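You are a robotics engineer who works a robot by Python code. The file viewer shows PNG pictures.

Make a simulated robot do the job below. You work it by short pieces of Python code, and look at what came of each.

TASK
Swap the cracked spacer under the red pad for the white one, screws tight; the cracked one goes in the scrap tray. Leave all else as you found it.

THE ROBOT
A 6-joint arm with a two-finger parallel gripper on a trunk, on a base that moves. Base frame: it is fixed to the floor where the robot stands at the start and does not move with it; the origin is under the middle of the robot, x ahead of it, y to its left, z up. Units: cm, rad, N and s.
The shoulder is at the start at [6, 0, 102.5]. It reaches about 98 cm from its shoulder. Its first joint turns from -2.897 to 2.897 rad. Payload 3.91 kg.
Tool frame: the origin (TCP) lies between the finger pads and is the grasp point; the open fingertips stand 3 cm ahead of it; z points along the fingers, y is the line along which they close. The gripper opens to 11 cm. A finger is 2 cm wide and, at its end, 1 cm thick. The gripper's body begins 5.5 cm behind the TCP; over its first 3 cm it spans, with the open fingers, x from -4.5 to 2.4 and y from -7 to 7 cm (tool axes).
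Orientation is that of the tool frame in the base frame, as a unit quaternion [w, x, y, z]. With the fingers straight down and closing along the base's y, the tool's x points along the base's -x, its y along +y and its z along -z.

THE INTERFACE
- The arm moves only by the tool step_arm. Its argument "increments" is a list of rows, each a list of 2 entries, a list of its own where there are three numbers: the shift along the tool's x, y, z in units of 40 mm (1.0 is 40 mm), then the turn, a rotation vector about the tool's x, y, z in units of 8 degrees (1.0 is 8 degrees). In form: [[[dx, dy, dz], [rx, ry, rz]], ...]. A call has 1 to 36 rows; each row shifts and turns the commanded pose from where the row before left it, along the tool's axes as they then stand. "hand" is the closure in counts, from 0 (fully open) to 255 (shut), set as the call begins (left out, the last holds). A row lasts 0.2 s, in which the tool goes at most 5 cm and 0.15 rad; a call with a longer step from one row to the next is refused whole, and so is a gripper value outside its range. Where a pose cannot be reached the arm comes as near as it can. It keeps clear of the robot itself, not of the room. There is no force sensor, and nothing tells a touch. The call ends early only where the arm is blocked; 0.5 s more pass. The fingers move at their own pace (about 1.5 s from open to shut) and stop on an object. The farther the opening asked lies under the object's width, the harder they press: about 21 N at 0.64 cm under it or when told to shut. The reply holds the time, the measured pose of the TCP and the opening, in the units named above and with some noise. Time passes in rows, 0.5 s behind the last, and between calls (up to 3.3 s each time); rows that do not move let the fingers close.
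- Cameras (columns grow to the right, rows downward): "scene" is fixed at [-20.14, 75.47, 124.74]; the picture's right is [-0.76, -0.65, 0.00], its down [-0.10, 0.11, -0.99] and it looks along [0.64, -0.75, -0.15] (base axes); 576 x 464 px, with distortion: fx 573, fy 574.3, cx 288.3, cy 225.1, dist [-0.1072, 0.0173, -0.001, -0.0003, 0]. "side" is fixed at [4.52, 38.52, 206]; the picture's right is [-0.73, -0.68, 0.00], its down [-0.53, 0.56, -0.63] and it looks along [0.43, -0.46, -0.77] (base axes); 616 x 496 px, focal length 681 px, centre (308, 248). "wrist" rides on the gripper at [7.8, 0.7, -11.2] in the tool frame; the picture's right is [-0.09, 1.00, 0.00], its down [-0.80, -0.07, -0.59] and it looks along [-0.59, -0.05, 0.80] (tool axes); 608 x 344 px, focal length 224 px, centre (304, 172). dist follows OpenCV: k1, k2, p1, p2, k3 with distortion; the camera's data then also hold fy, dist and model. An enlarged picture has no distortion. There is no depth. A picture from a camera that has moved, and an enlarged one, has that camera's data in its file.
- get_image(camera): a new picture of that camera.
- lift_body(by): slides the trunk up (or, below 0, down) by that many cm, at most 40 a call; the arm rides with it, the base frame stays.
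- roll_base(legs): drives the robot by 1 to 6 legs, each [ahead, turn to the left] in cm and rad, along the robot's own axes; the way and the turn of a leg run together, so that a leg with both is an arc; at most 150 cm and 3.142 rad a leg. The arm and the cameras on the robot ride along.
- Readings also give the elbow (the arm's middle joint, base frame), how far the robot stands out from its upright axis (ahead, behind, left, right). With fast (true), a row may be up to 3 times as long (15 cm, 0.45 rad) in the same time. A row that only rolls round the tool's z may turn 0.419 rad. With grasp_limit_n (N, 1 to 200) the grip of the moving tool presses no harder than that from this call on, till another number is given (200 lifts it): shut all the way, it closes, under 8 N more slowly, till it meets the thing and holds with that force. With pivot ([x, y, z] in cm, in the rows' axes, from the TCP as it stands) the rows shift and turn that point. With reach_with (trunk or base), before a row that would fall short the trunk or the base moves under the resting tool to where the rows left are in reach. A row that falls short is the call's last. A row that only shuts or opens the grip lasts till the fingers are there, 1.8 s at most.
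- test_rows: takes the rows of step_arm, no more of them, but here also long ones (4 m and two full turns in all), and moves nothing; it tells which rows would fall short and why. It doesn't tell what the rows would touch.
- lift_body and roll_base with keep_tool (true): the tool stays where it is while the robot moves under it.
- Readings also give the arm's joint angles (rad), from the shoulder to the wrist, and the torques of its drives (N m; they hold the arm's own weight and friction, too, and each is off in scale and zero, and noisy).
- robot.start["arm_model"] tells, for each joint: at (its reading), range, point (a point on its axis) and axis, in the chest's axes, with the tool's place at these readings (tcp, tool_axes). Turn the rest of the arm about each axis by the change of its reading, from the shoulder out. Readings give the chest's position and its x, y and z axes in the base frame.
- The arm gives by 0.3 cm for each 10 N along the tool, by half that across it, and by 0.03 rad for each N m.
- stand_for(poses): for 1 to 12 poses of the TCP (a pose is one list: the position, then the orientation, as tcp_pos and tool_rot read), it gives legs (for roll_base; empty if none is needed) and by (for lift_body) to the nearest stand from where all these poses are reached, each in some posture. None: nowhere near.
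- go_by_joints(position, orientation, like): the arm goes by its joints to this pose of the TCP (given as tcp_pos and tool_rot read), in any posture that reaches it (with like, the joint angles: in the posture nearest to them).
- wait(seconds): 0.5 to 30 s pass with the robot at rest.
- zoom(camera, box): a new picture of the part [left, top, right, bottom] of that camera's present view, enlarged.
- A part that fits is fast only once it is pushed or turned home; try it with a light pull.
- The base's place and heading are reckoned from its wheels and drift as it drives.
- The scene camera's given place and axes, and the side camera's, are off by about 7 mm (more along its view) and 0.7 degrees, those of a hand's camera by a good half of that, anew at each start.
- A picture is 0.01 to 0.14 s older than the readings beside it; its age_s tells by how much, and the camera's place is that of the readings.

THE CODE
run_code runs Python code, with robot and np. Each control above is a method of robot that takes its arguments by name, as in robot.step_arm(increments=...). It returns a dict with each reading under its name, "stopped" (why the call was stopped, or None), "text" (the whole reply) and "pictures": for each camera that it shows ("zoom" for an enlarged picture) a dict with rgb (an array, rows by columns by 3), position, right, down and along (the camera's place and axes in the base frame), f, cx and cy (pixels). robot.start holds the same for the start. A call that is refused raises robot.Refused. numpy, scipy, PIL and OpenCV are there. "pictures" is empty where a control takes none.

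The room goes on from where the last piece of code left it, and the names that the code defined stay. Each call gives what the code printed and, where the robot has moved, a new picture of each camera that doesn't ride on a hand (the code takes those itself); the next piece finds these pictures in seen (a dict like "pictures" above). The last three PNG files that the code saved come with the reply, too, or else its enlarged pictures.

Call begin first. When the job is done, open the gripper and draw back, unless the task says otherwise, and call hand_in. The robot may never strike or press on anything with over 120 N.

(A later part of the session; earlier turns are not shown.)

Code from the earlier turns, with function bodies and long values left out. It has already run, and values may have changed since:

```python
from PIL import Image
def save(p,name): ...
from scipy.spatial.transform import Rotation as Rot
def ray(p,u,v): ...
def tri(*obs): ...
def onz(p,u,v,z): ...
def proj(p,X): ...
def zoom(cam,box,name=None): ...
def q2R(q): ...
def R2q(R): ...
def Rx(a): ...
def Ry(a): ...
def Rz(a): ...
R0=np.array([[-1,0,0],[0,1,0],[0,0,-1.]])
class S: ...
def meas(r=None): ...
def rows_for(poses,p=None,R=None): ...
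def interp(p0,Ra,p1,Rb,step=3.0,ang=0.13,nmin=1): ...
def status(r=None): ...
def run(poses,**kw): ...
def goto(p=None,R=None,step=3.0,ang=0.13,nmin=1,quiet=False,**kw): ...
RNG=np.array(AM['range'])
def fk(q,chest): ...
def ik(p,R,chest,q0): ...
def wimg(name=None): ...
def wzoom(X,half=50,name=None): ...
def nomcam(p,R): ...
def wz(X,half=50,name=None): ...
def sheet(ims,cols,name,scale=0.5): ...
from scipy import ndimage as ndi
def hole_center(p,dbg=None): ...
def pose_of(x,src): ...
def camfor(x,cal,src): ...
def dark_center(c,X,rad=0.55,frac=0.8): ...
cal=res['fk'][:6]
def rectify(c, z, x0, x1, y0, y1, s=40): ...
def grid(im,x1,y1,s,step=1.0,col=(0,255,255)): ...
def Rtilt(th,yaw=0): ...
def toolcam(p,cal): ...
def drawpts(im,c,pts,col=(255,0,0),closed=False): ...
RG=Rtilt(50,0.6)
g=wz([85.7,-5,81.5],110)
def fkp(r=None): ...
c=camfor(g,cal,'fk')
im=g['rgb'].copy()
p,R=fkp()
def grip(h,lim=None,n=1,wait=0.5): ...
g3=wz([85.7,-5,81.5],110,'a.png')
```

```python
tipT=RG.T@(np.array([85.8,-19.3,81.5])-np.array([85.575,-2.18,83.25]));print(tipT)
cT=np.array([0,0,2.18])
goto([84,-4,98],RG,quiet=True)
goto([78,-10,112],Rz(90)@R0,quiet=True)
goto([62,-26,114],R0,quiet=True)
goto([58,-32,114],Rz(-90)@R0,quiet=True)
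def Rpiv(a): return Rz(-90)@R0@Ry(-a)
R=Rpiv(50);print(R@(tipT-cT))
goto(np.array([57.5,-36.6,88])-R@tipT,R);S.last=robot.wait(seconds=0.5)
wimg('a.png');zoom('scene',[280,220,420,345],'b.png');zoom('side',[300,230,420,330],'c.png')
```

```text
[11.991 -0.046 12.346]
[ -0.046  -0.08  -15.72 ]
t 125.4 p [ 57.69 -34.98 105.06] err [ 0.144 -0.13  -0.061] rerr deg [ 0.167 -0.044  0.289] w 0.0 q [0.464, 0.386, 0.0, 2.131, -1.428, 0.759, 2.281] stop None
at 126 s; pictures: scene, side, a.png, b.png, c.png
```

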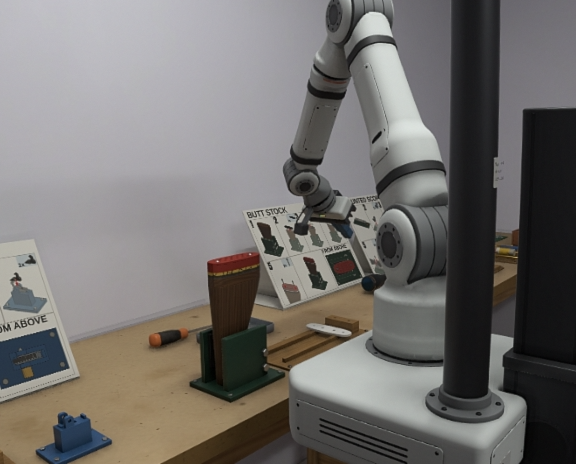

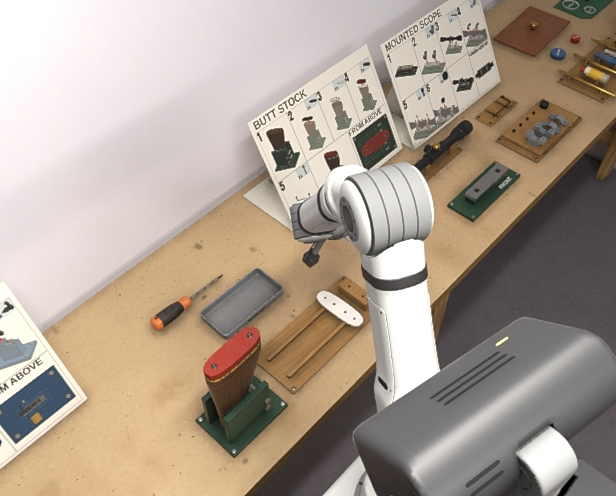

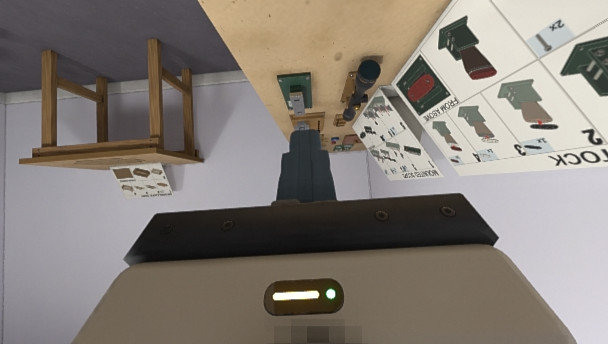

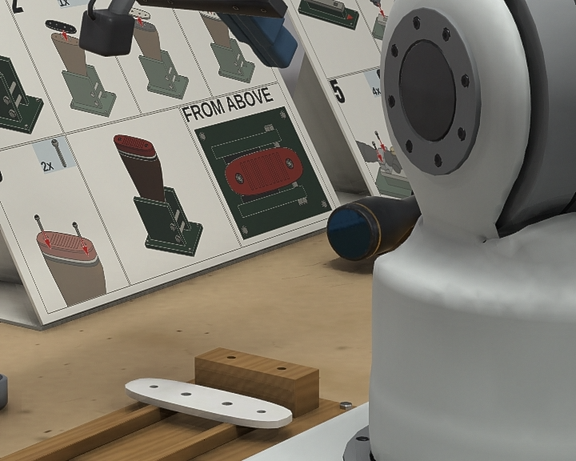

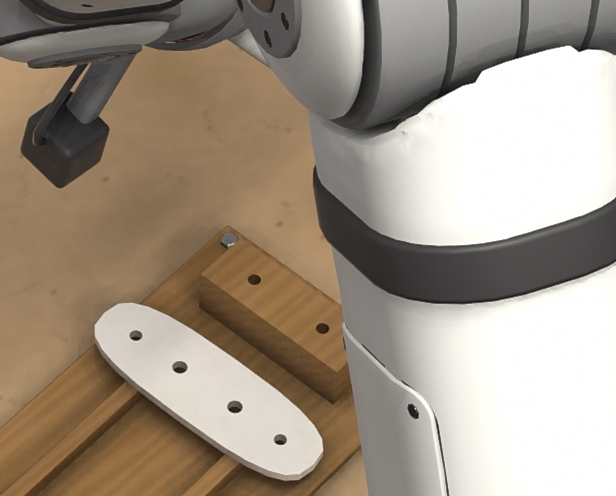

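```python
for u,v in [(303,69),(310,330),(243,181),(380,168)]:
    print(304+224*(u-g3['cx'])/g3['f'],172+224*(v-g3['cy'])/g3['f'])
goto([58,-32,114],Rz(-90)@R0,hand=0,quiet=True)
goto([66,-22,112],R0,quiet=True)
goto([84,-6,96],R0,quiet=True)
goto([87,-7,90],R0);S.last=robot.wait(seconds=0.5)
d1=wz([84.5,-7,81.5],150,'a.png')
zoom('scene',[140,305,204,357],'b.png')
```

```text
301.6382806163828 92.06488240064883
304.1816707218167 186.89699918897
279.83779399837795 132.75912408759123
329.6155717761557 128.03568532035686
t 134.3 p [86.95 -6.73 90.04] err [-0.05  0.27  0.04] rerr deg [ 0.115 -0.115  0.229] w 10.99 q [0.101, 1.011, 0.0, 1.169, 0.002, 0.963, -0.106] stop None
at 135 s; pictures: scene, side, a.png, b.png
```

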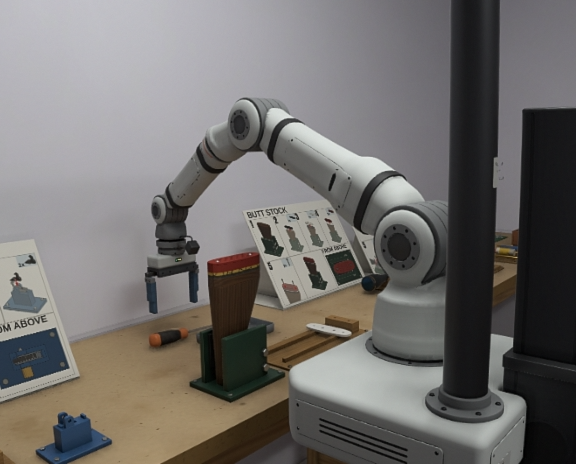

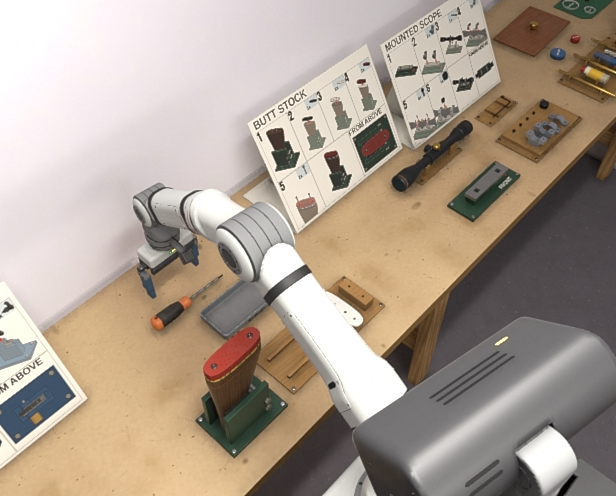

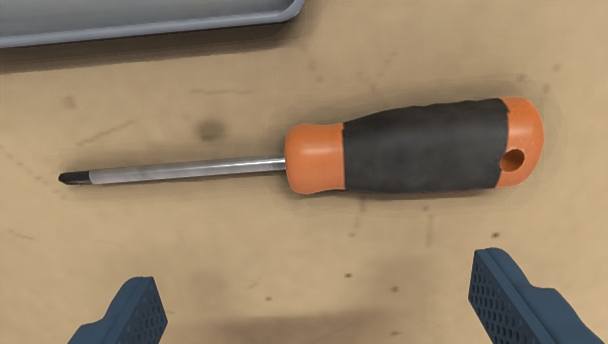

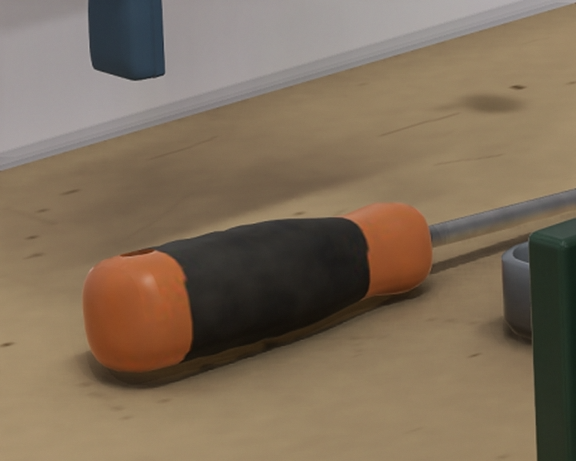

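```python
goto([84.3,-6,89],Rz(90)@R0,hand=100);S.last=robot.wait(seconds=0.5)
d2=wz([84.3,-5,81.5],150)
goto([84.3,-17,89],Rz(90)@R0);S.last=robot.wait(seconds=0.5)
d3=wz([84.3,-12,81.5],150)
ims=[grid(rectify(camfor(v,cal,'fk'),81.6,81,87,-21,3,40),87,3,40) for v in (d1,d2,d3)]
sheet(ims,1,'a.png',1)
```

```text
t 137.8 p [84.28 -5.94 89.01] err [-0.02  0.06  0.01] rerr deg [-0.162  0.162 -0.081] w 6.73 q [0.091, 0.958, 0.0, 1.314, -0.002, 0.873, -1.662] stop None
t 139.6 p [ 84.23 -16.85  88.97] err [-0.07  0.15 -0.03] rerr deg [ 0.     0.324 -0.162] w 6.73 q [0.253, 1.005, 0.0, 1.213, 0.0, 0.929, -1.822] stop None
at 140 s; pictures: scene, side, a.png
```

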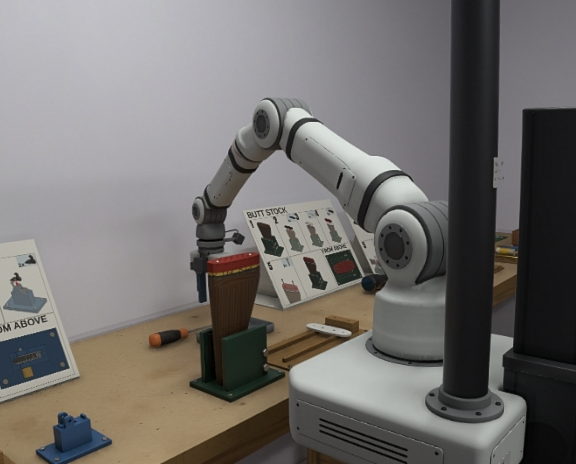

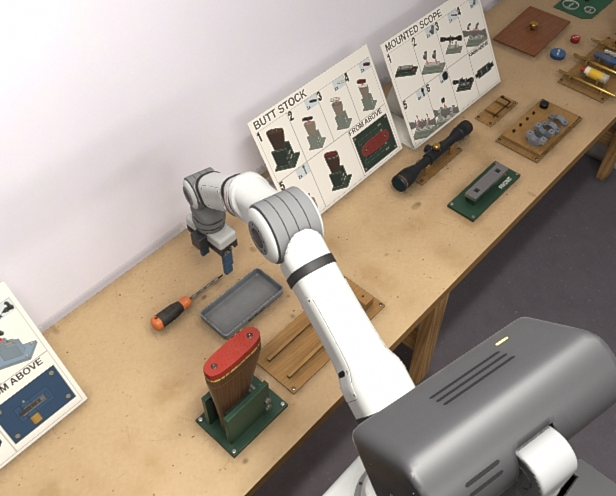

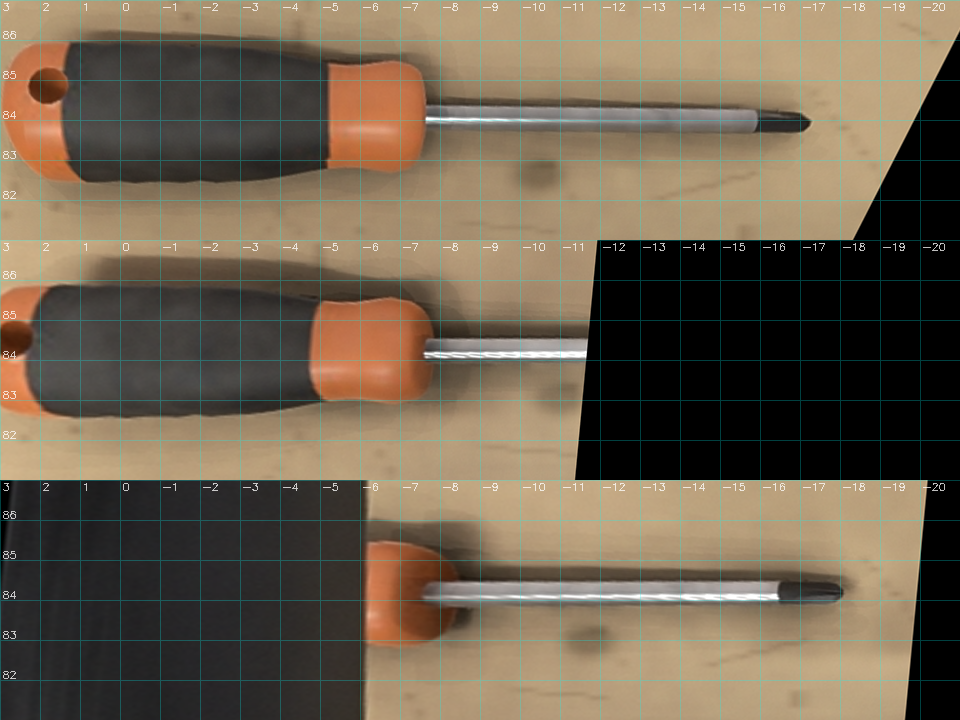

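```python
goto([84.2,-4,93],Rz(90)@R0,hand=120,quiet=True)
RG=Rtilt(50,0)
goto([84.2,-0.5,90],RG,quiet=True)
goto([84.2,-0.5,85],RG,step=1.5,quiet=True)
goto([84.2,-0.5,83.2],RG,step=0.6)
grip(165);grip(255)
fr=[];fs=[]
def snap():
    fr.append(zoom('wrist',[214,70,394,210])['rgb']);fs.append(zoom('scene',[135,295,207,353])['rgb'])
snap()
goto([84.2,-0.5,84.7],RG,step=0.4);snap()
for i in range(4):
    S.last=robot.wait(seconds=2.5);print(S.last['t'],S.last['width']);snap()
sheet(fr,3,'a.png',0.6);sheet(fs,3,'b.png',0.6)
```

```text
t 145.3 p [83.98 -0.37 83.12] err [-0.22  0.13 -0.08] rerr deg [-0.022 -0.318  0.547] w 5.83 q [-0.192, 1.152, 0.0, 1.237, -0.806, 1.068, -0.866] stop None
width 3.91 tq [-0.02, -30.49, -0.16, -4.73, -0.35, 0.58, -0.09]
width 3.26 tq [-0.11, -30.18, -0.14, -4.62, -0.3, 0.5, -0.1]
t 148.7 p [84.24 -0.61 84.61] err [ 0.04 -0.11 -0.09] rerr deg [-0.022 -0.235 -0.173] w 3.26 q [-0.192, 1.129, 0.0, 1.237, -0.792, 1.087, -0.883] stop None
151.2 3.26
153.7 3.26
156.2 3.26
158.7 3.26
at 159 s; pictures: scene, side, a.png, b.png
```

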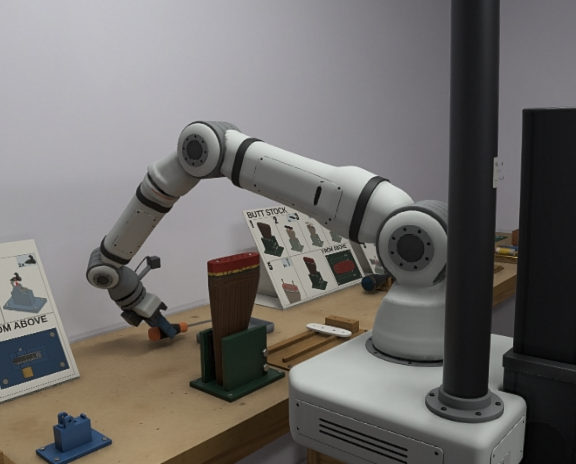

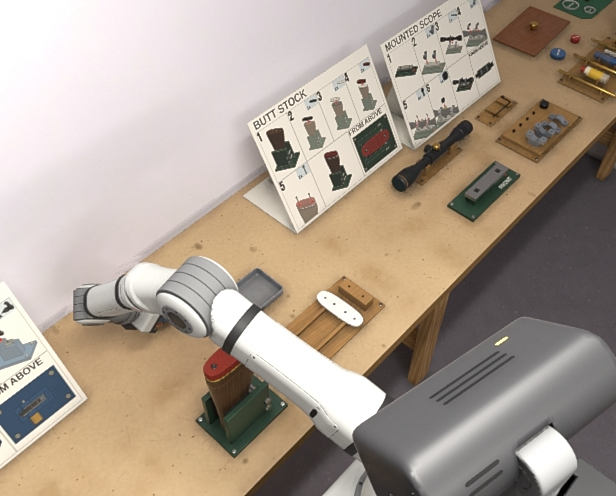

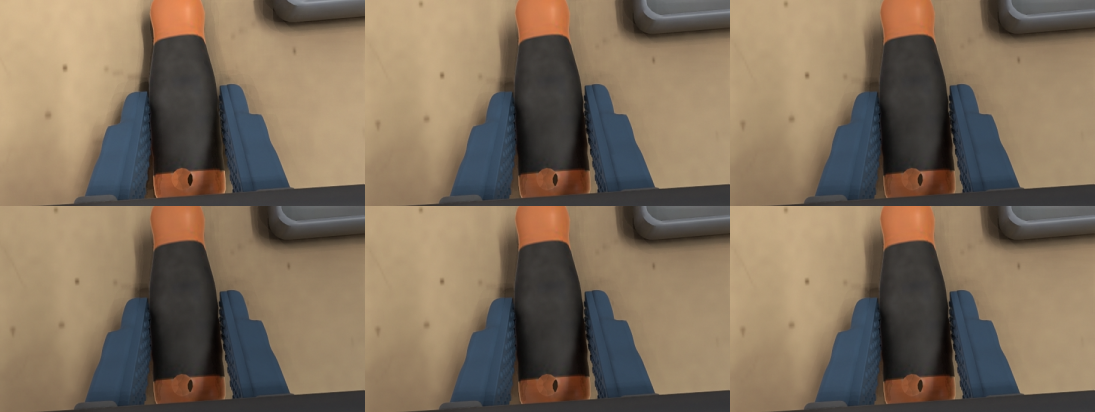

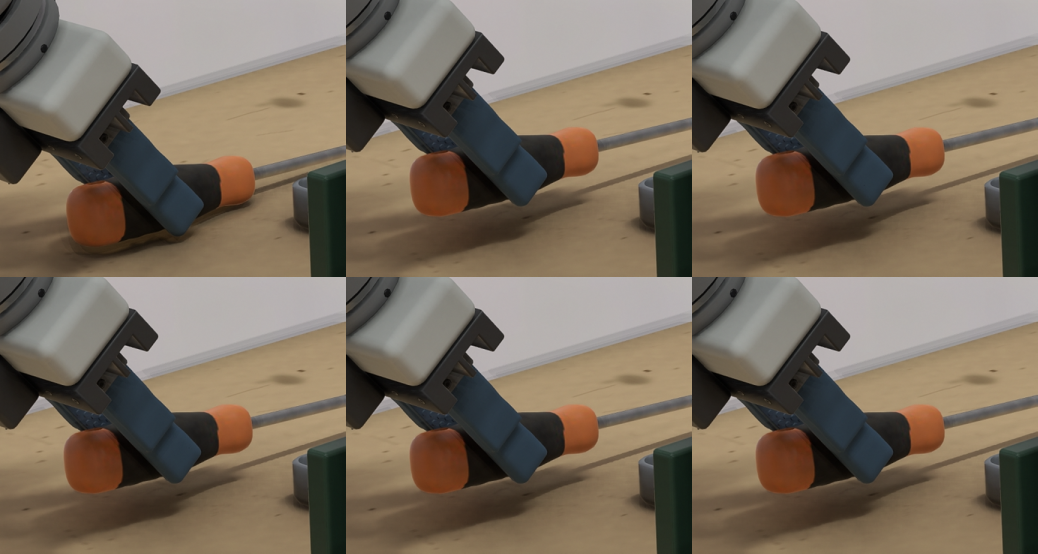

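```python
fr=[];fs=[]
snap()
goto([84.2,-0.5,86.2],RG,step=3);snap()
goto([84.2,-0.5,84.7],RG,step=3);snap()
goto([86.2,-0.5,84.7],RG,step=3);snap()
goto([84.2,-0.5,84.7],RG,step=3);snap()
goto([84.2,-0.5,87.7],RG,step=3.1);snap()
sheet(fr,3,'a.png',0.6);sheet(fs,3,'b.png',0.6)
```

```text
t 159.5 p [84.13 -0.44 86.25] err [-0.07  0.06  0.05] rerr deg [-0.022  0.18   0.021] w 3.26 q [-0.194, 1.103, 0.0, 1.244, -0.784, 1.108, -0.899] stop None
t 160.1 p [84.37 -0.56 84.63] err [ 0.17 -0.06 -0.07] rerr deg [-0.022  0.18   0.021] w 3.26 q [-0.192, 1.133, 0.0, 1.229, -0.791, 1.096, -0.888] stop None
t 160.7 p [86.24 -0.47 84.71] err [0.04 0.03 0.01] rerr deg [-0.022  0.18   0.021] w 3.26 q [-0.187, 1.178, 0.0, 1.127, -0.771, 1.134, -0.937] stop None
t 161.5 p [84.34 -0.5  84.56] err [ 0.14  0.   -0.14] rerr deg [-0.022  0.028  0.076] w 3.26 q [-0.192, 1.133, 0.0, 1.23, -0.792, 1.093, -0.888] stop None
t 162.1 p [84.21 -0.49 87.58] err [ 0.01  0.01 -0.12] rerr deg [-0.022  0.028  0.076] w 3.26 q [-0.19, 1.077, 0.0, 1.255, -0.78, 1.114, -0.915] stop None
at 162 s; pictures: scene, side, a.png, b.png
```

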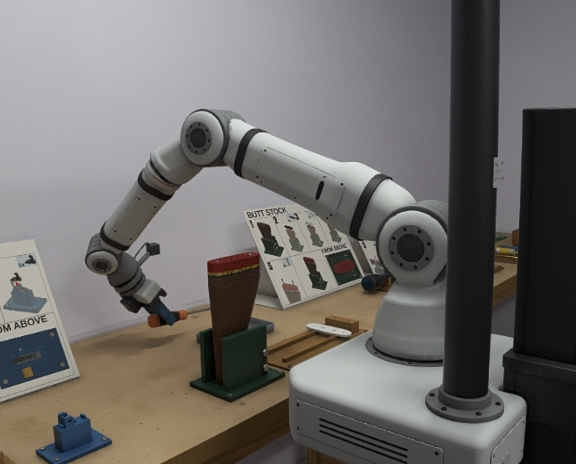

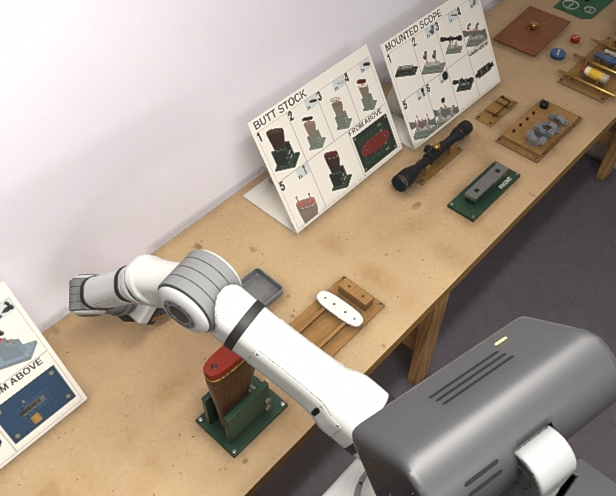

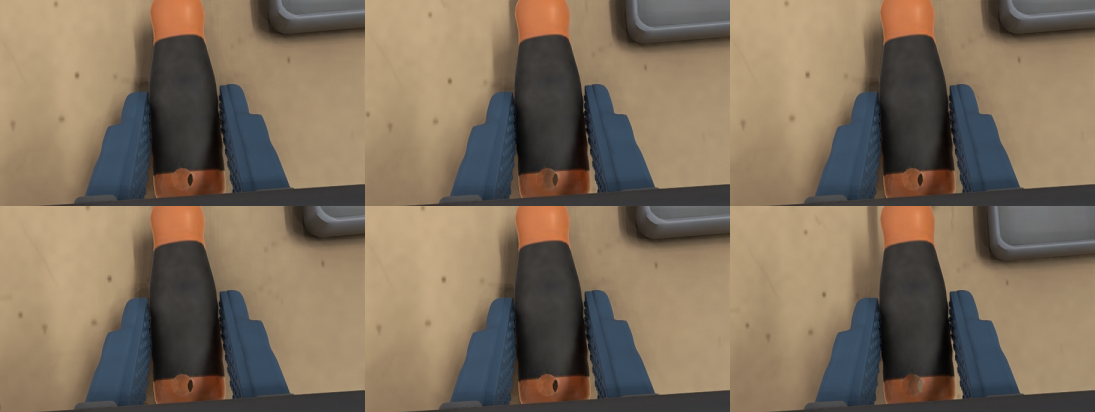

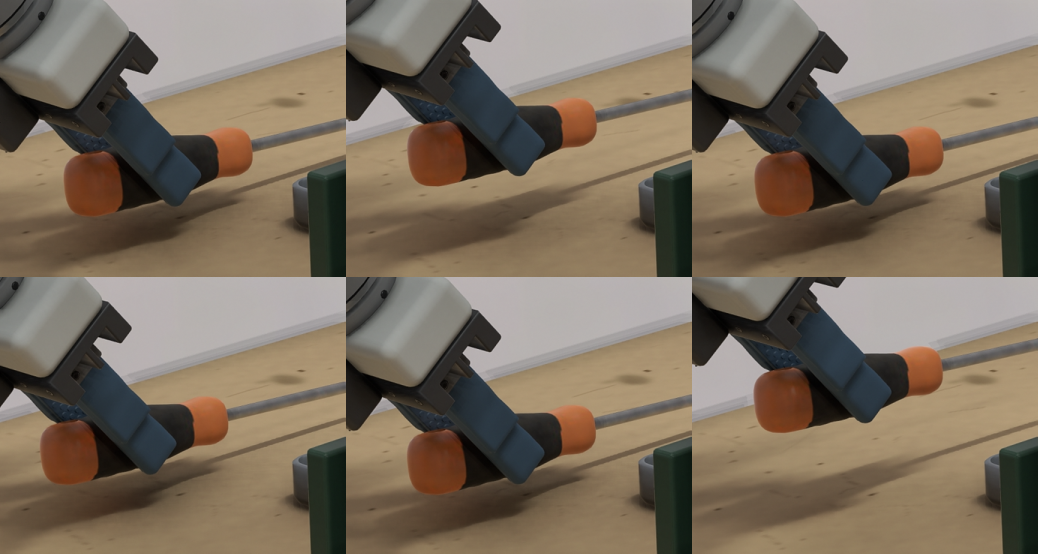

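```python
CH=np.array([13.0,0.1,110.5])
def path_ik(way,q0=None,p=None,R=None,show=True):
    q=np.array(S.last['joint angles'] if q0 is None else q0,float);p=S.p if p is None else p;R=S.R if R is None else R
    for pp,RR in way:
        pp=np.array(pp,float);worst=0;marg=9
        for a,b in interp(p,R,pp,RR,5,0.2):
            q,e=ik(a,b,CH,q);worst=max(worst,e)
            m=np.delete(np.minimum(q-RNG[:,0],RNG[:,1]-q),2).min();marg=min(marg,m)
        p,R=pp,RR;pts=fk(q,CH)[2]
        if show: print(pp,q.round(2),'err',round(worst,2),'marg',round(marg,2),'elb',pts[3].round(0),'wr',pts[5].round(0))
    return q
print('short way')
path_ik([([76,-18,88],Rtilt(50)),([66,-32,88],Rtilt(50)),([58,-42,88],Rtilt(50,45)),([48,-52,86],Rtilt(50,90)),([46,-52,82],Rtilt(4,90))])
print('long way')
q=path_ik([([76,-18,88],Rtilt(50)),([62,-45,88],Rtilt(50)),([60,-50,88],Rtilt(50,-90)),([58,-52,88],Rtilt(50,-180)),([48,-52,86],Rtilt(50,-270)),([46,-52,82],Rtilt(4,-270)),([46,-52,110],Rtilt(90,-270)),([55,-30,125],Rtilt(90,-180)),([55,0,125],R0)])
for c in [(75,440),(35,455),(110,445)]: print(onz(seen['scene'],*c,78.5))
for c in [(448,205),(472,222),(520,175),(398,185),(384,305)]: print(onz(seen['side'],*c,78.5))
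```

```text
short way
[ 76. -18.  88.] [ 0.09  0.9   0.    1.66 -1.04  0.84 -0.83] err 0.0 marg 0.91 elb [ 53.  -3. 132.] wr [ 76.  -5. 104.]
[ 66. -32.  88.] [ 0.38  0.8   0.    1.9  -1.39  0.65 -0.71] err 0.0 marg 0.67 elb [ 48. -12. 136.] wr [ 66. -19. 104.]
[ 58. -42.  88.] [ 0.83  0.73  0.    2.11 -3.22  0.39  0.04] err 0.0 marg -0.36 elb [ 39. -22. 138.] wr [ 49. -33. 104.]
[ 48. -52.  86.] [ 1.28  0.9   0.    1.75 -5.02  0.7   0.78] err 0.0 marg -2.16 elb [ 29. -32. 133.] wr [ 35. -52. 102.]
[ 46. -52.  82.] [ 1.45  1.28  0.    1.6  -4.61  1.47  0.26] err 0.0 marg -1.99 elb [ 24. -39. 118.] wr [ 26. -52.  83.]
long way
[ 76. -18.  88.] [ 0.09  0.9   0.    1.66 -1.04  0.84 -0.83] err 0.0 marg 0.91 elb [ 53.  -3. 132.] wr [ 76.  -5. 104.]
[ 62. -45.  88.] [ 0.64  0.84  0.    1.79 -1.5   0.54 -0.85] err 0.0 marg 0.75 elb [ 45. -19. 134.] wr [ 62. -32. 104.]
[ 60. -50.  88.] [ 0.75  1.29  0.    0.78 -0.45  1.62 -0.64] err 0.0 marg 0.39 elb [ 48. -27. 118.] wr [ 73. -50. 104.]
[ 58. -52.  88.] [ 1.03  1.72  0.   -0.13  0.4   2.13  0.65] err 0.78 marg -0.16 elb [ 39. -33. 101.] wr [ 58. -65. 104.]
[ 48. -52.  86.] [ 1.28  2.38  0.   -1.36  0.69  1.82  2.15] err 0.0 marg -1.39 elb [ 26. -24.  79.] wr [ 35. -52. 102.]
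[ 46. -52.  82.] [ 1.45  2.62  0.   -1.21  1.48  1.46  1.74] err 0.0 marg -1.4 elb [ 21. -16.  74.] wr [ 26. -52.  83.]
[ 46. -52. 110.] [ 1.09  1.76  0.   -1.09 -0.    2.47  2.05] err 0.0 marg -1.46 elb [ 37. -34.  99.] wr [ 46. -52. 131.]
[ 55. -30. 125.] [ 0.7   1.52  0.   -1.23 -0.    2.86  0.87] err 0.0 marg -1.28 elb [ 50. -26. 109.] wr [ 55. -30. 146.]
[ 55.   0. 125.] [ 0.    1.53  0.   -1.54  0.    3.15 -0.  ] err 0.0 marg -1.57 elb [ 59.  -0. 109.] wr [ 55.   0. 146.]
[59.442 33.745 78.5  ]
[59.946 39.848 78.5  ]
[53.987 31.021 78.5  ]
[ 59.927 -72.655  78.5  ]
[ 52.133 -72.018  78.5  ]
[ 52.408 -94.642  78.5  ]
[ 73.694 -69.534  78.5  ]
[ 52.252 -37.423  78.5  ]
at 162 s; pictures: none, as the robot has not moved
```

```python
way=[([77,-16,87.5],Rtilt(50)),([66,-30,87.5],Rtilt(50)),([58,-42,87.5],Rtilt(50))]+[([58,-42,87.5],Rtilt(55,-a)) for a in range(30,271,30)]+[([48,-50,86],Rtilt(50,-270)),([46,-50,82],Rtilt(4,-270)),([46,-50,110],Rtilt(90,-270)),([50,-35,122],Rtilt(90,-180)),([55,0,125],R0)]
q=path_ik(way)
```

```text
[ 77.  -16.   87.5] [ 0.05  0.92  0.    1.62 -1.01  0.86 -0.83] err 0.0 marg 0.94 elb [ 53.  -2. 132.] wr [ 77.  -3. 103.]
[ 66.  -30.   87.5] [ 0.35  0.81  0.    1.92 -1.39  0.66 -0.67] err 0.0 marg 0.65 elb [ 49. -11. 135.] wr [ 66. -17. 103.]
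[ 58.  -42.   87.5] [ 0.64  0.79  0.    1.96 -1.69  0.55 -0.62] err 0.0 marg 0.6 elb [ 44. -18. 136.] wr [ 58. -29. 103.]
[ 58.  -42.   87.5] [ 0.62  0.85  0.    1.74 -0.98  0.75 -0.85] err 0.0 marg 0.67 elb [ 46. -19. 134.] wr [ 64. -32. 104.]
[ 58.  -42.   87.5] [ 0.63  0.95  0.    1.51 -0.65  1.06 -0.73] err 0.0 marg 0.9 elb [ 47. -21. 131.] wr [ 68. -36. 104.]
[ 58.  -42.   87.5] [ 0.69  1.05  0.    1.28 -0.39  1.32 -0.5 ] err 0.0 marg 0.69 elb [ 47. -23. 127.] wr [ 70. -42. 104.]
[ 58.  -42.   87.5] [ 0.77  1.12  0.    1.14 -0.14  1.49 -0.19] err 0.0 marg 0.52 elb [ 46. -26. 125.] wr [ 68. -48. 104.]
[ 58.  -42.   87.5] [0.86 1.12 0.   1.12 0.11 1.5  0.15] err 0.0 marg 0.49 elb [ 44. -28. 124.] wr [ 64. -52. 104.]
[ 58.  -42.   87.5] [0.94 1.06 0.   1.25 0.35 1.35 0.46] err 0.0 marg 0.54 elb [ 41. -30. 127.] wr [ 58. -54. 104.]
[ 58.  -42.   87.5] [1.01 0.97 0.   1.47 0.61 1.1  0.7 ] err 0.0 marg 0.73 elb [ 38. -30. 130.] wr [ 52. -52. 104.]
[ 58.  -42.   87.5] [1.03 0.87 0.   1.71 0.93 0.8  0.84] err 0.0 marg 0.86 elb [ 36. -28. 134.] wr [ 48. -48. 104.]
[ 58.  -42.   87.5] [1.   0.79 0.   1.92 1.43 0.51 0.83] err 0.0 marg 0.65 elb [ 36. -26. 136.] wr [ 46. -42. 104.]
[ 48. -50.  86.] [1.26 0.87 0.   1.82 1.32 0.69 0.71] err 0.0 marg 0.67 elb [ 29. -31. 133.] wr [ 35. -50. 102.]
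[ 46. -50.  82.] [1.44 1.27 0.   1.67 1.68 1.48 0.2 ] err 0.0 marg 0.53 elb [ 24. -39. 119.] wr [ 26. -50.  83.]
[ 46. -50. 110.] [1.08 0.49 0.   1.55 0.   1.1  2.07] err 0.0 marg 0.68 elb [ 30. -19. 144.] wr [ 46. -50. 131.]
[ 50. -35. 122.] [0.85 0.16 0.   1.69 0.   1.28 0.72] err 0.0 marg 0.72 elb [ 26.  -8. 149.] wr [ 50. -35. 142.]
[ 55.   0. 125.] [ 0.   -0.11  0.    1.93 -0.    1.33 -0.  ] err 0.0 marg 0.62 elb [ 18.   0. 151.] wr [ 55.   0. 146.]
at 162 s; pictures: none, as the robot has not moved
```

```python
def sinterp(p0,Ra,p1,Rb,step=1.5,ang=0.08,nmin=1):
    w=Rot.from_matrix(Ra.T@Rb).as_rotvec();L=max(np.linalg.norm(p1-p0)/step,np.linalg.norm(w)/ang)
    n=int(np.ceil(L))
    v=np.array([0.35,0.7]+[1]*max(n-2,0)+[0.7,0.35]) if n>1 else np.ones(max(nmin,1))
    s=np.cumsum(v)/v.sum()
    return [(p0+(p1-p0)*t, Ra@Rot.from_rotvec(w*t).as_matrix()) for t in s]
def sgo(p=None,R=None,step=1.5,ang=0.08,quiet=True,**kw):
    p=S.p if p is None else np.array(p,float); R=S.R if R is None else R
    r=run(sinterp(S.p,S.R,p,R,step,ang),**kw)
    if not quiet: status()
    return r
def handle_sig():
    im=zoom('wrist',[214,70,394,210])['rgb'].astype(float)
    o=(im[...,0]-im[...,2])/(im.sum(2)+30)
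    col=ndi.gaussian_filter1d(o[:,295:312].mean(1),1)
    top=20+np.argmin(np.gradient(col)[20:150]);col2=ndi.gaussian_filter1d(o[:,335:350].mean(1),1);bot=220+np.argmax(np.gradient(col2)[220:330])
    return np.array([top,bot]),im.astype(np.uint8)
sig0,im=handle_sig();fr=[im];print(sig0)
for p,R in way[:3]:
    sgo(p,R);s,im=handle_sig();fr.append(im);print(p,S.last['width'],s)
    if abs(S.last['width']-3.26)>0.03 or np.abs(s-sig0).max()>4: print('slip');break
sheet(fr,3,'a.png',0.6)
```

```text
[ 59 281]
[77, -16, 87.5] 3.26 [ 59 281]
[66, -30, 87.5] 3.26 [ 59 281]
[58, -42, 87.5] 3.26 [ 59 281]
at 171 s; pictures: scene, side, a.png
```

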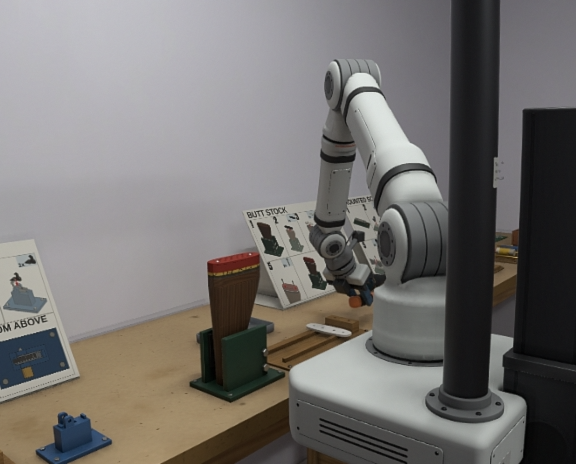

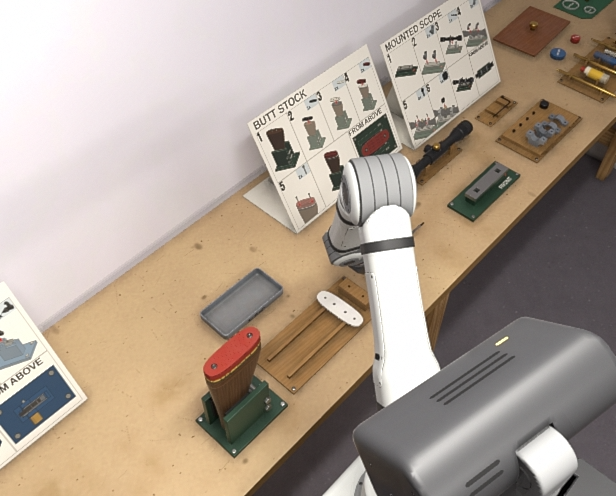

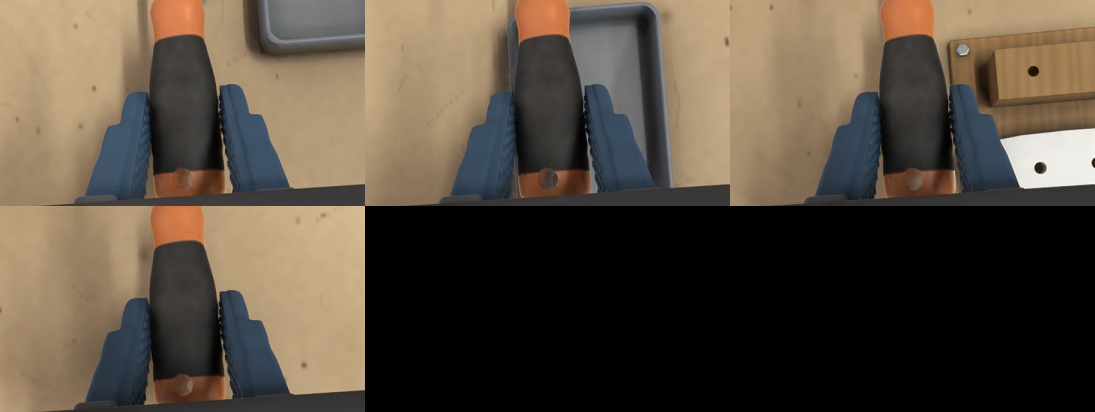

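```python
sgo([58,-42,89],Rtilt(50))
for a in range(45,271,45):
    sgo([58,-42,89],Rtilt(50,-a),ang=0.07);s,im=handle_sig();print(a,S.last['width'],s,S.last['joint angles'],S.last['stopped'])
    if abs(S.last['width']-3.26)>0.03 or np.abs(s-sig0).max()>4 or S.last['stopped']: print('slip');break
else:
    sgo([50,-50,87],Rtilt(50,90),quiet=False);S.last=robot.wait(seconds=0.5)
e1=wz([48,-50,80],300,'a.png')
```

```text
45 3.26 [ 59 281] [0.595, 0.897, 0.0, 1.621, -0.855, 0.986, -0.763] None
90 3.26 [ 59 281] [0.677, 1.066, 0.0, 1.232, -0.421, 1.433, -0.492] None
135 3.26 [ 58 281] [0.815, 1.162, 0.0, 1.025, -0.023, 1.655, -0.028] None
180 3.26 [ 58 281] [0.955, 1.086, 0.0, 1.19, 0.38, 1.475, 0.454] None
225 3.26 [ 59 281] [1.045, 0.913, 0.0, 1.58, 0.805, 1.031, 0.747] None
270 3.26 [ 58 281] [1.018, 0.763, 0.0, 1.946, 1.541, 0.578, 0.709] None
t 192.9 p [ 49.97 -50.08  87.09] err [-0.03 -0.08  0.09] rerr deg [0.029 0.014 0.254] w 3.26 q [1.229, 0.859, 0.0, 1.803, 1.306, 0.675, 0.766] stop None
at 193 s; pictures: scene, side, a.png
```

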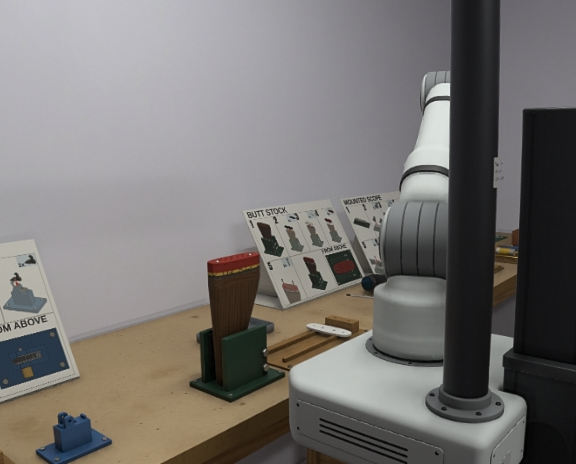

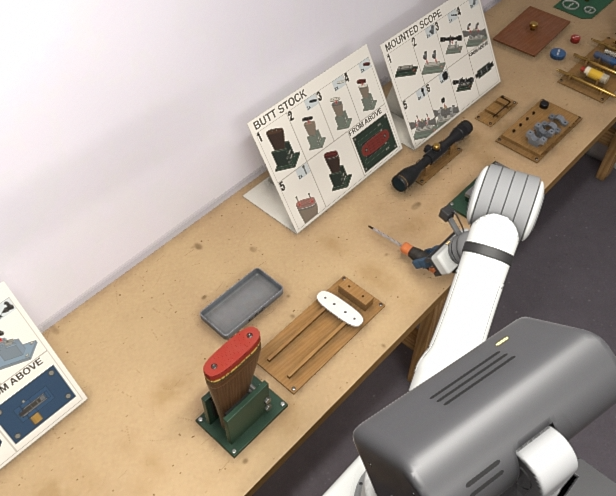

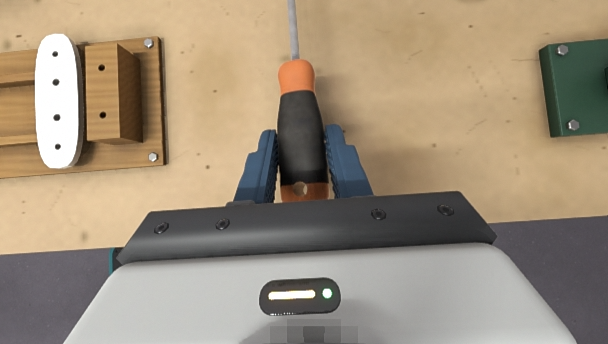

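```python
c=camfor(e1,cal,'fk');print(onz(c,50,251,80),onz(c,560,222,80))
RP=Rtilt(50,90)
sgo([46.7,-50,85],RP,quiet=False)
for z in (84.0,83.6,83.3):
    sgo([46.7,-50,z],RP,step=0.5);print(fkp()[0],S.last['joint torques'],handle_sig()[0])
grip(165);grip(130)
e2=wz([50,-50,81.6],130,'a.png')
```

```text
[ 44.004 -25.26   80.   ] [ 43.756 -71.584  80.   ]
t 194.8 p [ 46.54 -50.15  84.92] err [-0.16 -0.15 -0.08] rerr deg [-0.147  0.014  0.068] w 3.26 q [1.29, 0.888, 0.0, 1.827, 1.323, 0.688, 0.674] stop None
[ 46.698 -50.014  84.012] [-0.31, -26.65, -0.29, -3.59, 0.29, 0.82, -0.14] [ 58 281]
[ 46.595 -50.018  83.595] [0.06, -26.68, -0.26, -3.52, 0.28, 0.79, -0.12] [ 58 281]
[ 46.701 -50.043  83.295] [0.01, -26.15, -0.25, -3.55, 0.28, 0.81, -0.14] [ 58 281]
width 3.86 tq [-0.09, -25.82, -0.18, -3.31, 0.2, 0.7, -0.1]
width 5.37 tq [-0.01, -25.9, -0.29, -3.23, 0.2, 0.71, -0.09]
at 200 s; pictures: scene, side, a.png
```

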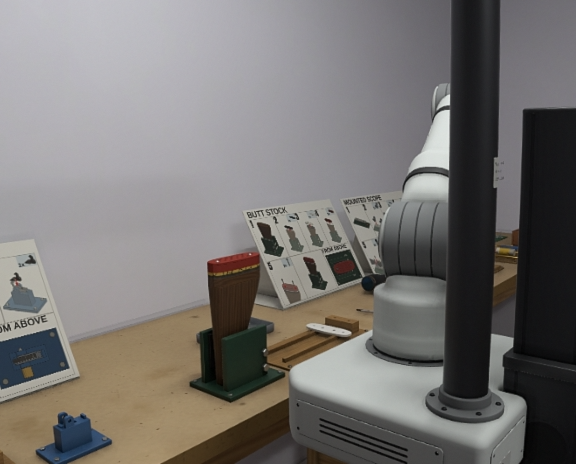

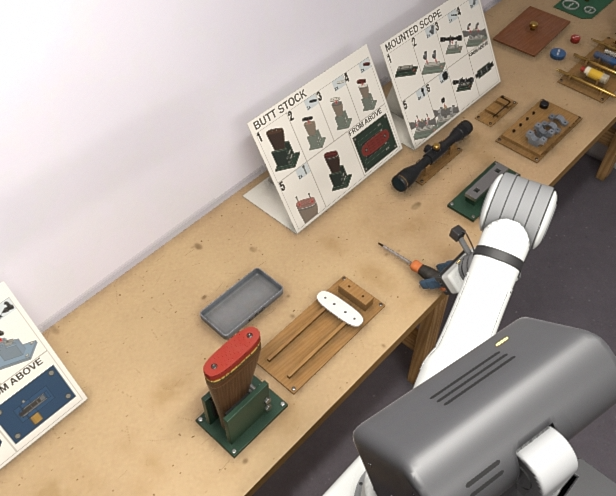

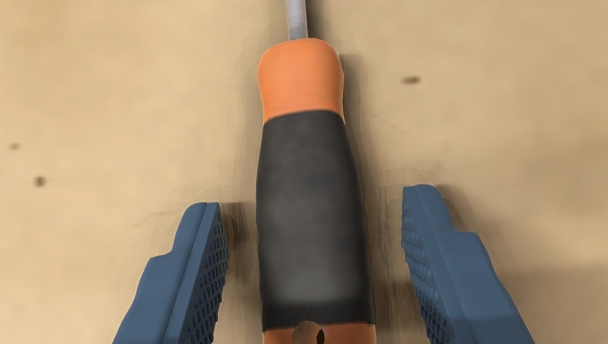

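```python
sgo([46.7,-50,90],RP)
sgo([53,-50,91],Rtilt(70,90),step=2.5,ang=0.12);S.last=robot.wait(seconds=0.5)
f1=wz([54,-50,81.6],260)
sgo([54,-46,90],Rz(-90)@R0,step=2.5,ang=0.13);S.last=robot.wait(seconds=0.5)
f2=wz([54,-50,81.6],170)
status()
def rect2(v,z,x0,x1,y0,y1,s):
    return np.ascontiguousarray(np.rot90(grid(rectify(camfor(v,cal,'fk'),z,x0,x1,y0,y1,s),x1,y1,s),-1))
sheet([rect2(v,81.5,42,66,-53,-47,45) for v in (f1,f2,e2)],1,'a.png',1)
save(f1,'b.png');save(f2,'c.png')
```

```text
t 207.3 p [ 53.92 -46.06  90.  ] err [-0.08 -0.06  0.  ] rerr deg [-0.081  0.081 -0.   ] w 5.37 q [0.92, 0.784, 0.0, 1.648, -0.002, 0.712, 0.651] stop None
at 207 s; pictures: scene, side, a.png, b.png, c.png
```

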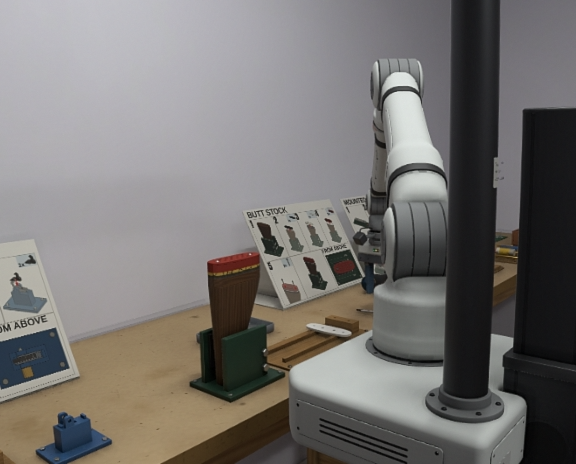

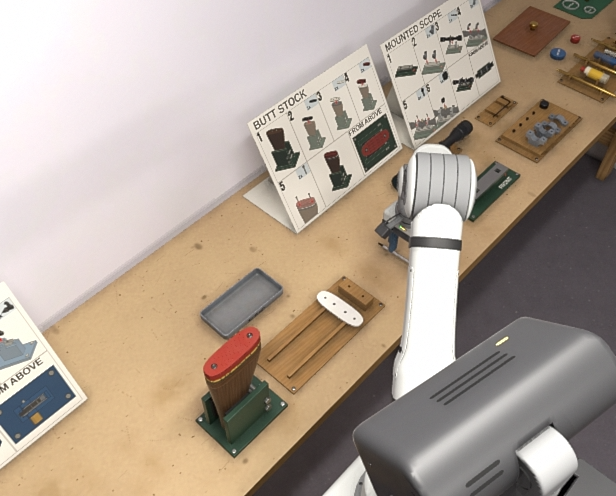

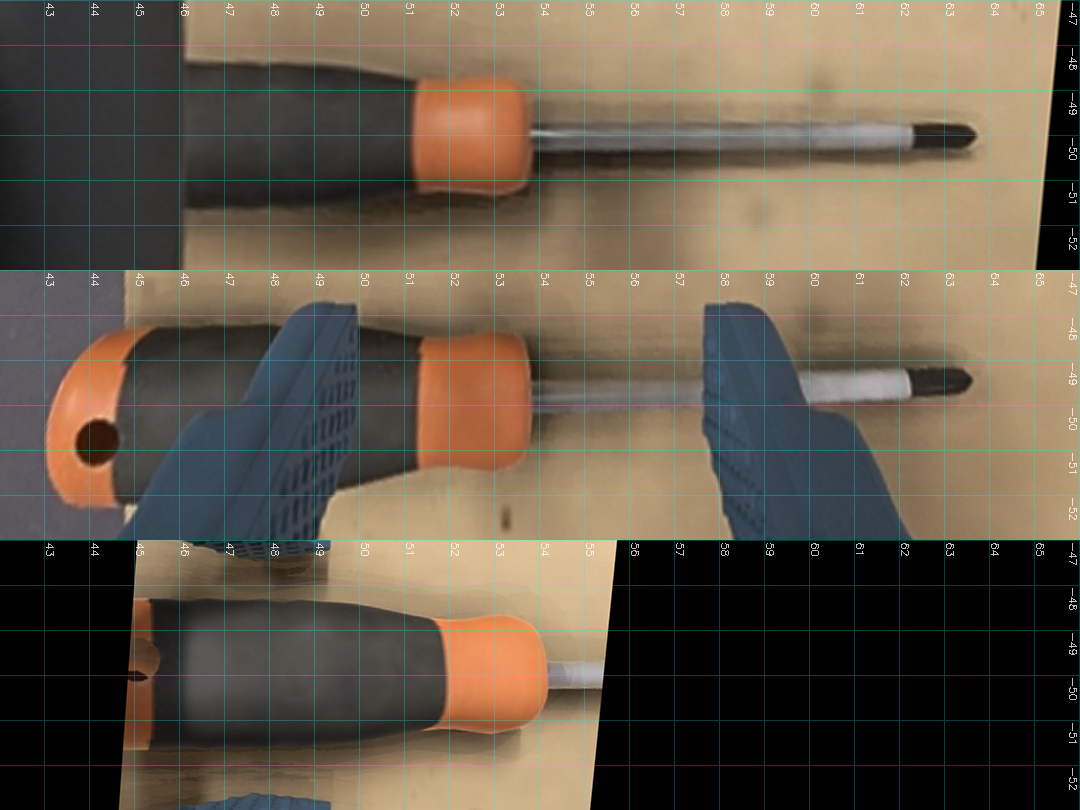

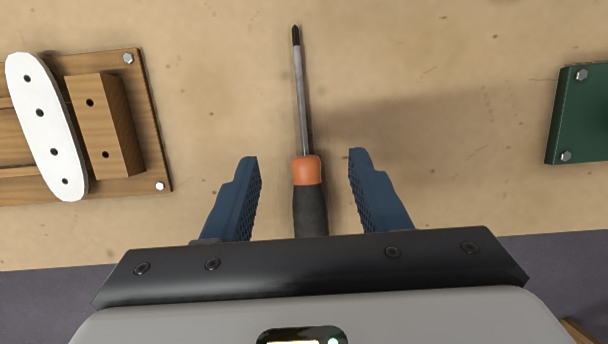

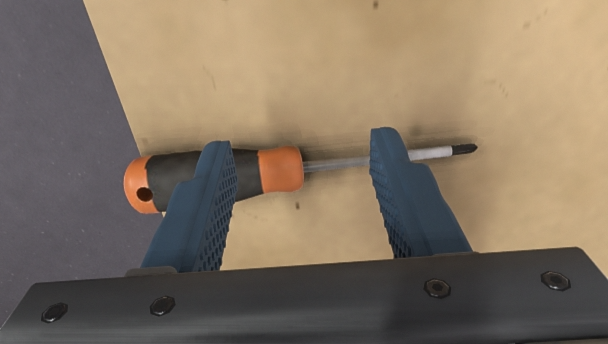

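```python
sgo([50,-50,95],Rtilt(70,90),step=2.5,ang=0.13)
RE=Rtilt(3.9,90)
sgo([44,-50,92],RE,step=2.5,ang=0.12,quiet=False)
sgo([44,-50,85],RE,quiet=False)
sgo([44.5,-50,81.9],RE,step=1,quiet=False)
sgo([46.5,-50,81.75],RE,step=0.7,quiet=False);S.last=robot.wait(seconds=0.5)
print(fkp()[0],S.last['joint torques'])
h1=wz([50,-50,81.6],130)
ct=toolcam(h1,cal);im=h1['rgb'].copy();drawpts(im,ct,[[0,0,-3.4],[0,0,17.4]],(0,255,0));Image.fromarray(im).save('a.png')
zoom('side',[370,225,473,308],'b.png')
```

```text
t 213.5 p [ 43.95 -50.16  91.91] err [-0.05 -0.16 -0.09] rerr deg [ 0.073  0.234 -0.246] w 5.37 q [1.482, 1.03, 0.0, 1.826, 1.637, 1.477, 0.288] stop None
t 215.3 p [ 43.86 -50.02  85.1 ] err [-0.14 -0.02  0.1 ] rerr deg [ 0.078  0.15  -0.084] w 5.37 q [1.48, 1.19, 0.0, 1.731, 1.642, 1.482, 0.22] stop None
t 216.7 p [ 44.53 -50.1   82.04] err [ 0.03 -0.1   0.14] rerr deg [ 0.078  0.234 -0.084] w 5.37 q [1.47, 1.265, 0.0, 1.674, 1.655, 1.48, 0.202] stop None
t 218.0 p [ 46.37 -50.    81.88] err [-0.13  0.    0.13] rerr deg [ 0.078  0.234 -0.084] w 5.37 q [1.431, 1.271, 0.0, 1.667, 1.691, 1.471, 0.204] stop None
[ 46.38  -49.971  81.76 ] [0.02, -27.33, -0.25, -2.02, 0.17, 1.31, -0.1]
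at 219 s; pictures: scene, side, a.png, b.png
```

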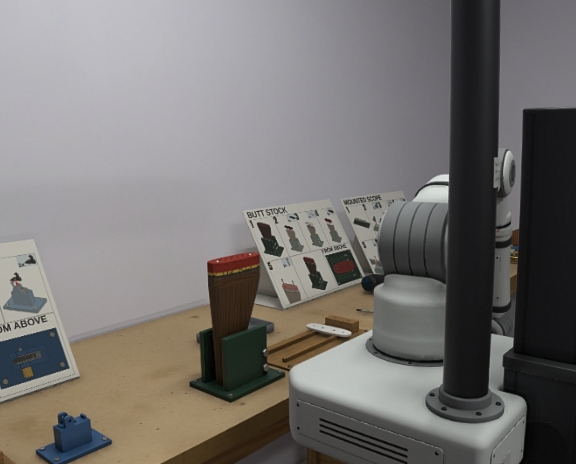

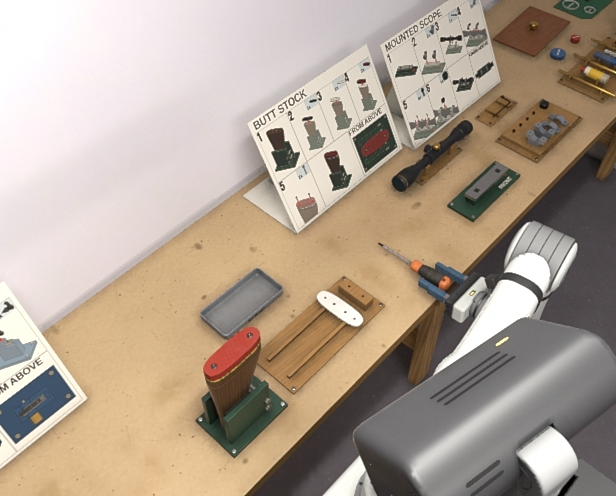

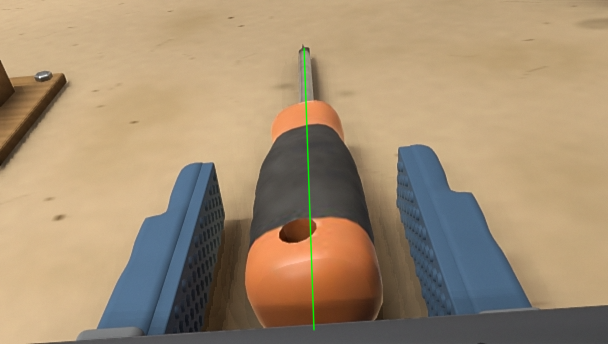

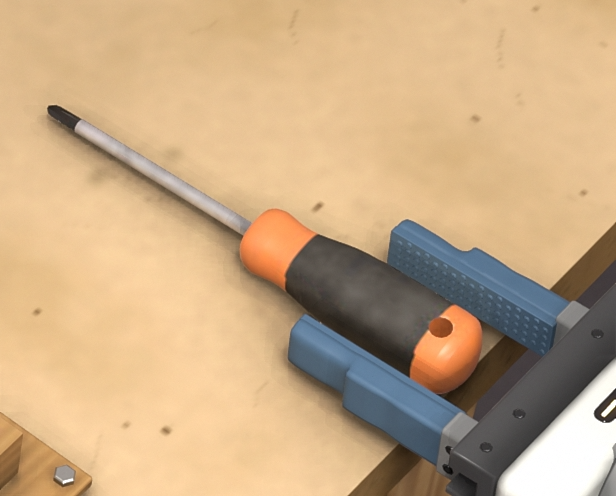

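```python
PE=S.p.copy()
grip(160);grip(255)
fr=[];fs=[]
def snap():
    fr.append(zoom('wrist',[234,60,374,139])['rgb']);fs.append(zoom('side',[370,220,473,303])['rgb'])
snap()
sgo([46.5,-50,83.2],RE,step=0.5);snap()
for i in range(2):
    S.last=robot.wait(seconds=3);print(S.last['t'],S.last['width']);snap()
goto([46.5,-50,85.2],RE,step=3);snap()
goto([46.5,-50,83.2],RE,step=3);snap()
sheet(fr,3,'a.png',0.6);sheet(fs,3,'b.png',0.6)
```

```text
width 4.07 tq [-0.05, -27.33, -0.28, -2.07, 0.16, 1.29, -0.09]
width 3.33 tq [-0.04, -27.08, -0.22, -2.02, 0.15, 1.27, -0.11]
225.5 3.33
228.5 3.33
t 229.2 p [ 46.43 -50.16  85.16] err [-0.07 -0.16 -0.04] rerr deg [ 0.078  0.396 -0.084] w 3.33 q [1.431, 1.189, 0.0, 1.726, 1.691, 1.466, 0.229] stop None
t 229.7 p [ 46.42 -50.04  83.2 ] err [-0.08 -0.04  0.  ] rerr deg [0.    0.234 0.   ] w 3.33 q [1.431, 1.239, 0.0, 1.691, 1.693, 1.471, 0.211] stop None
at 230 s; pictures: scene, side, a.png, b.png
```

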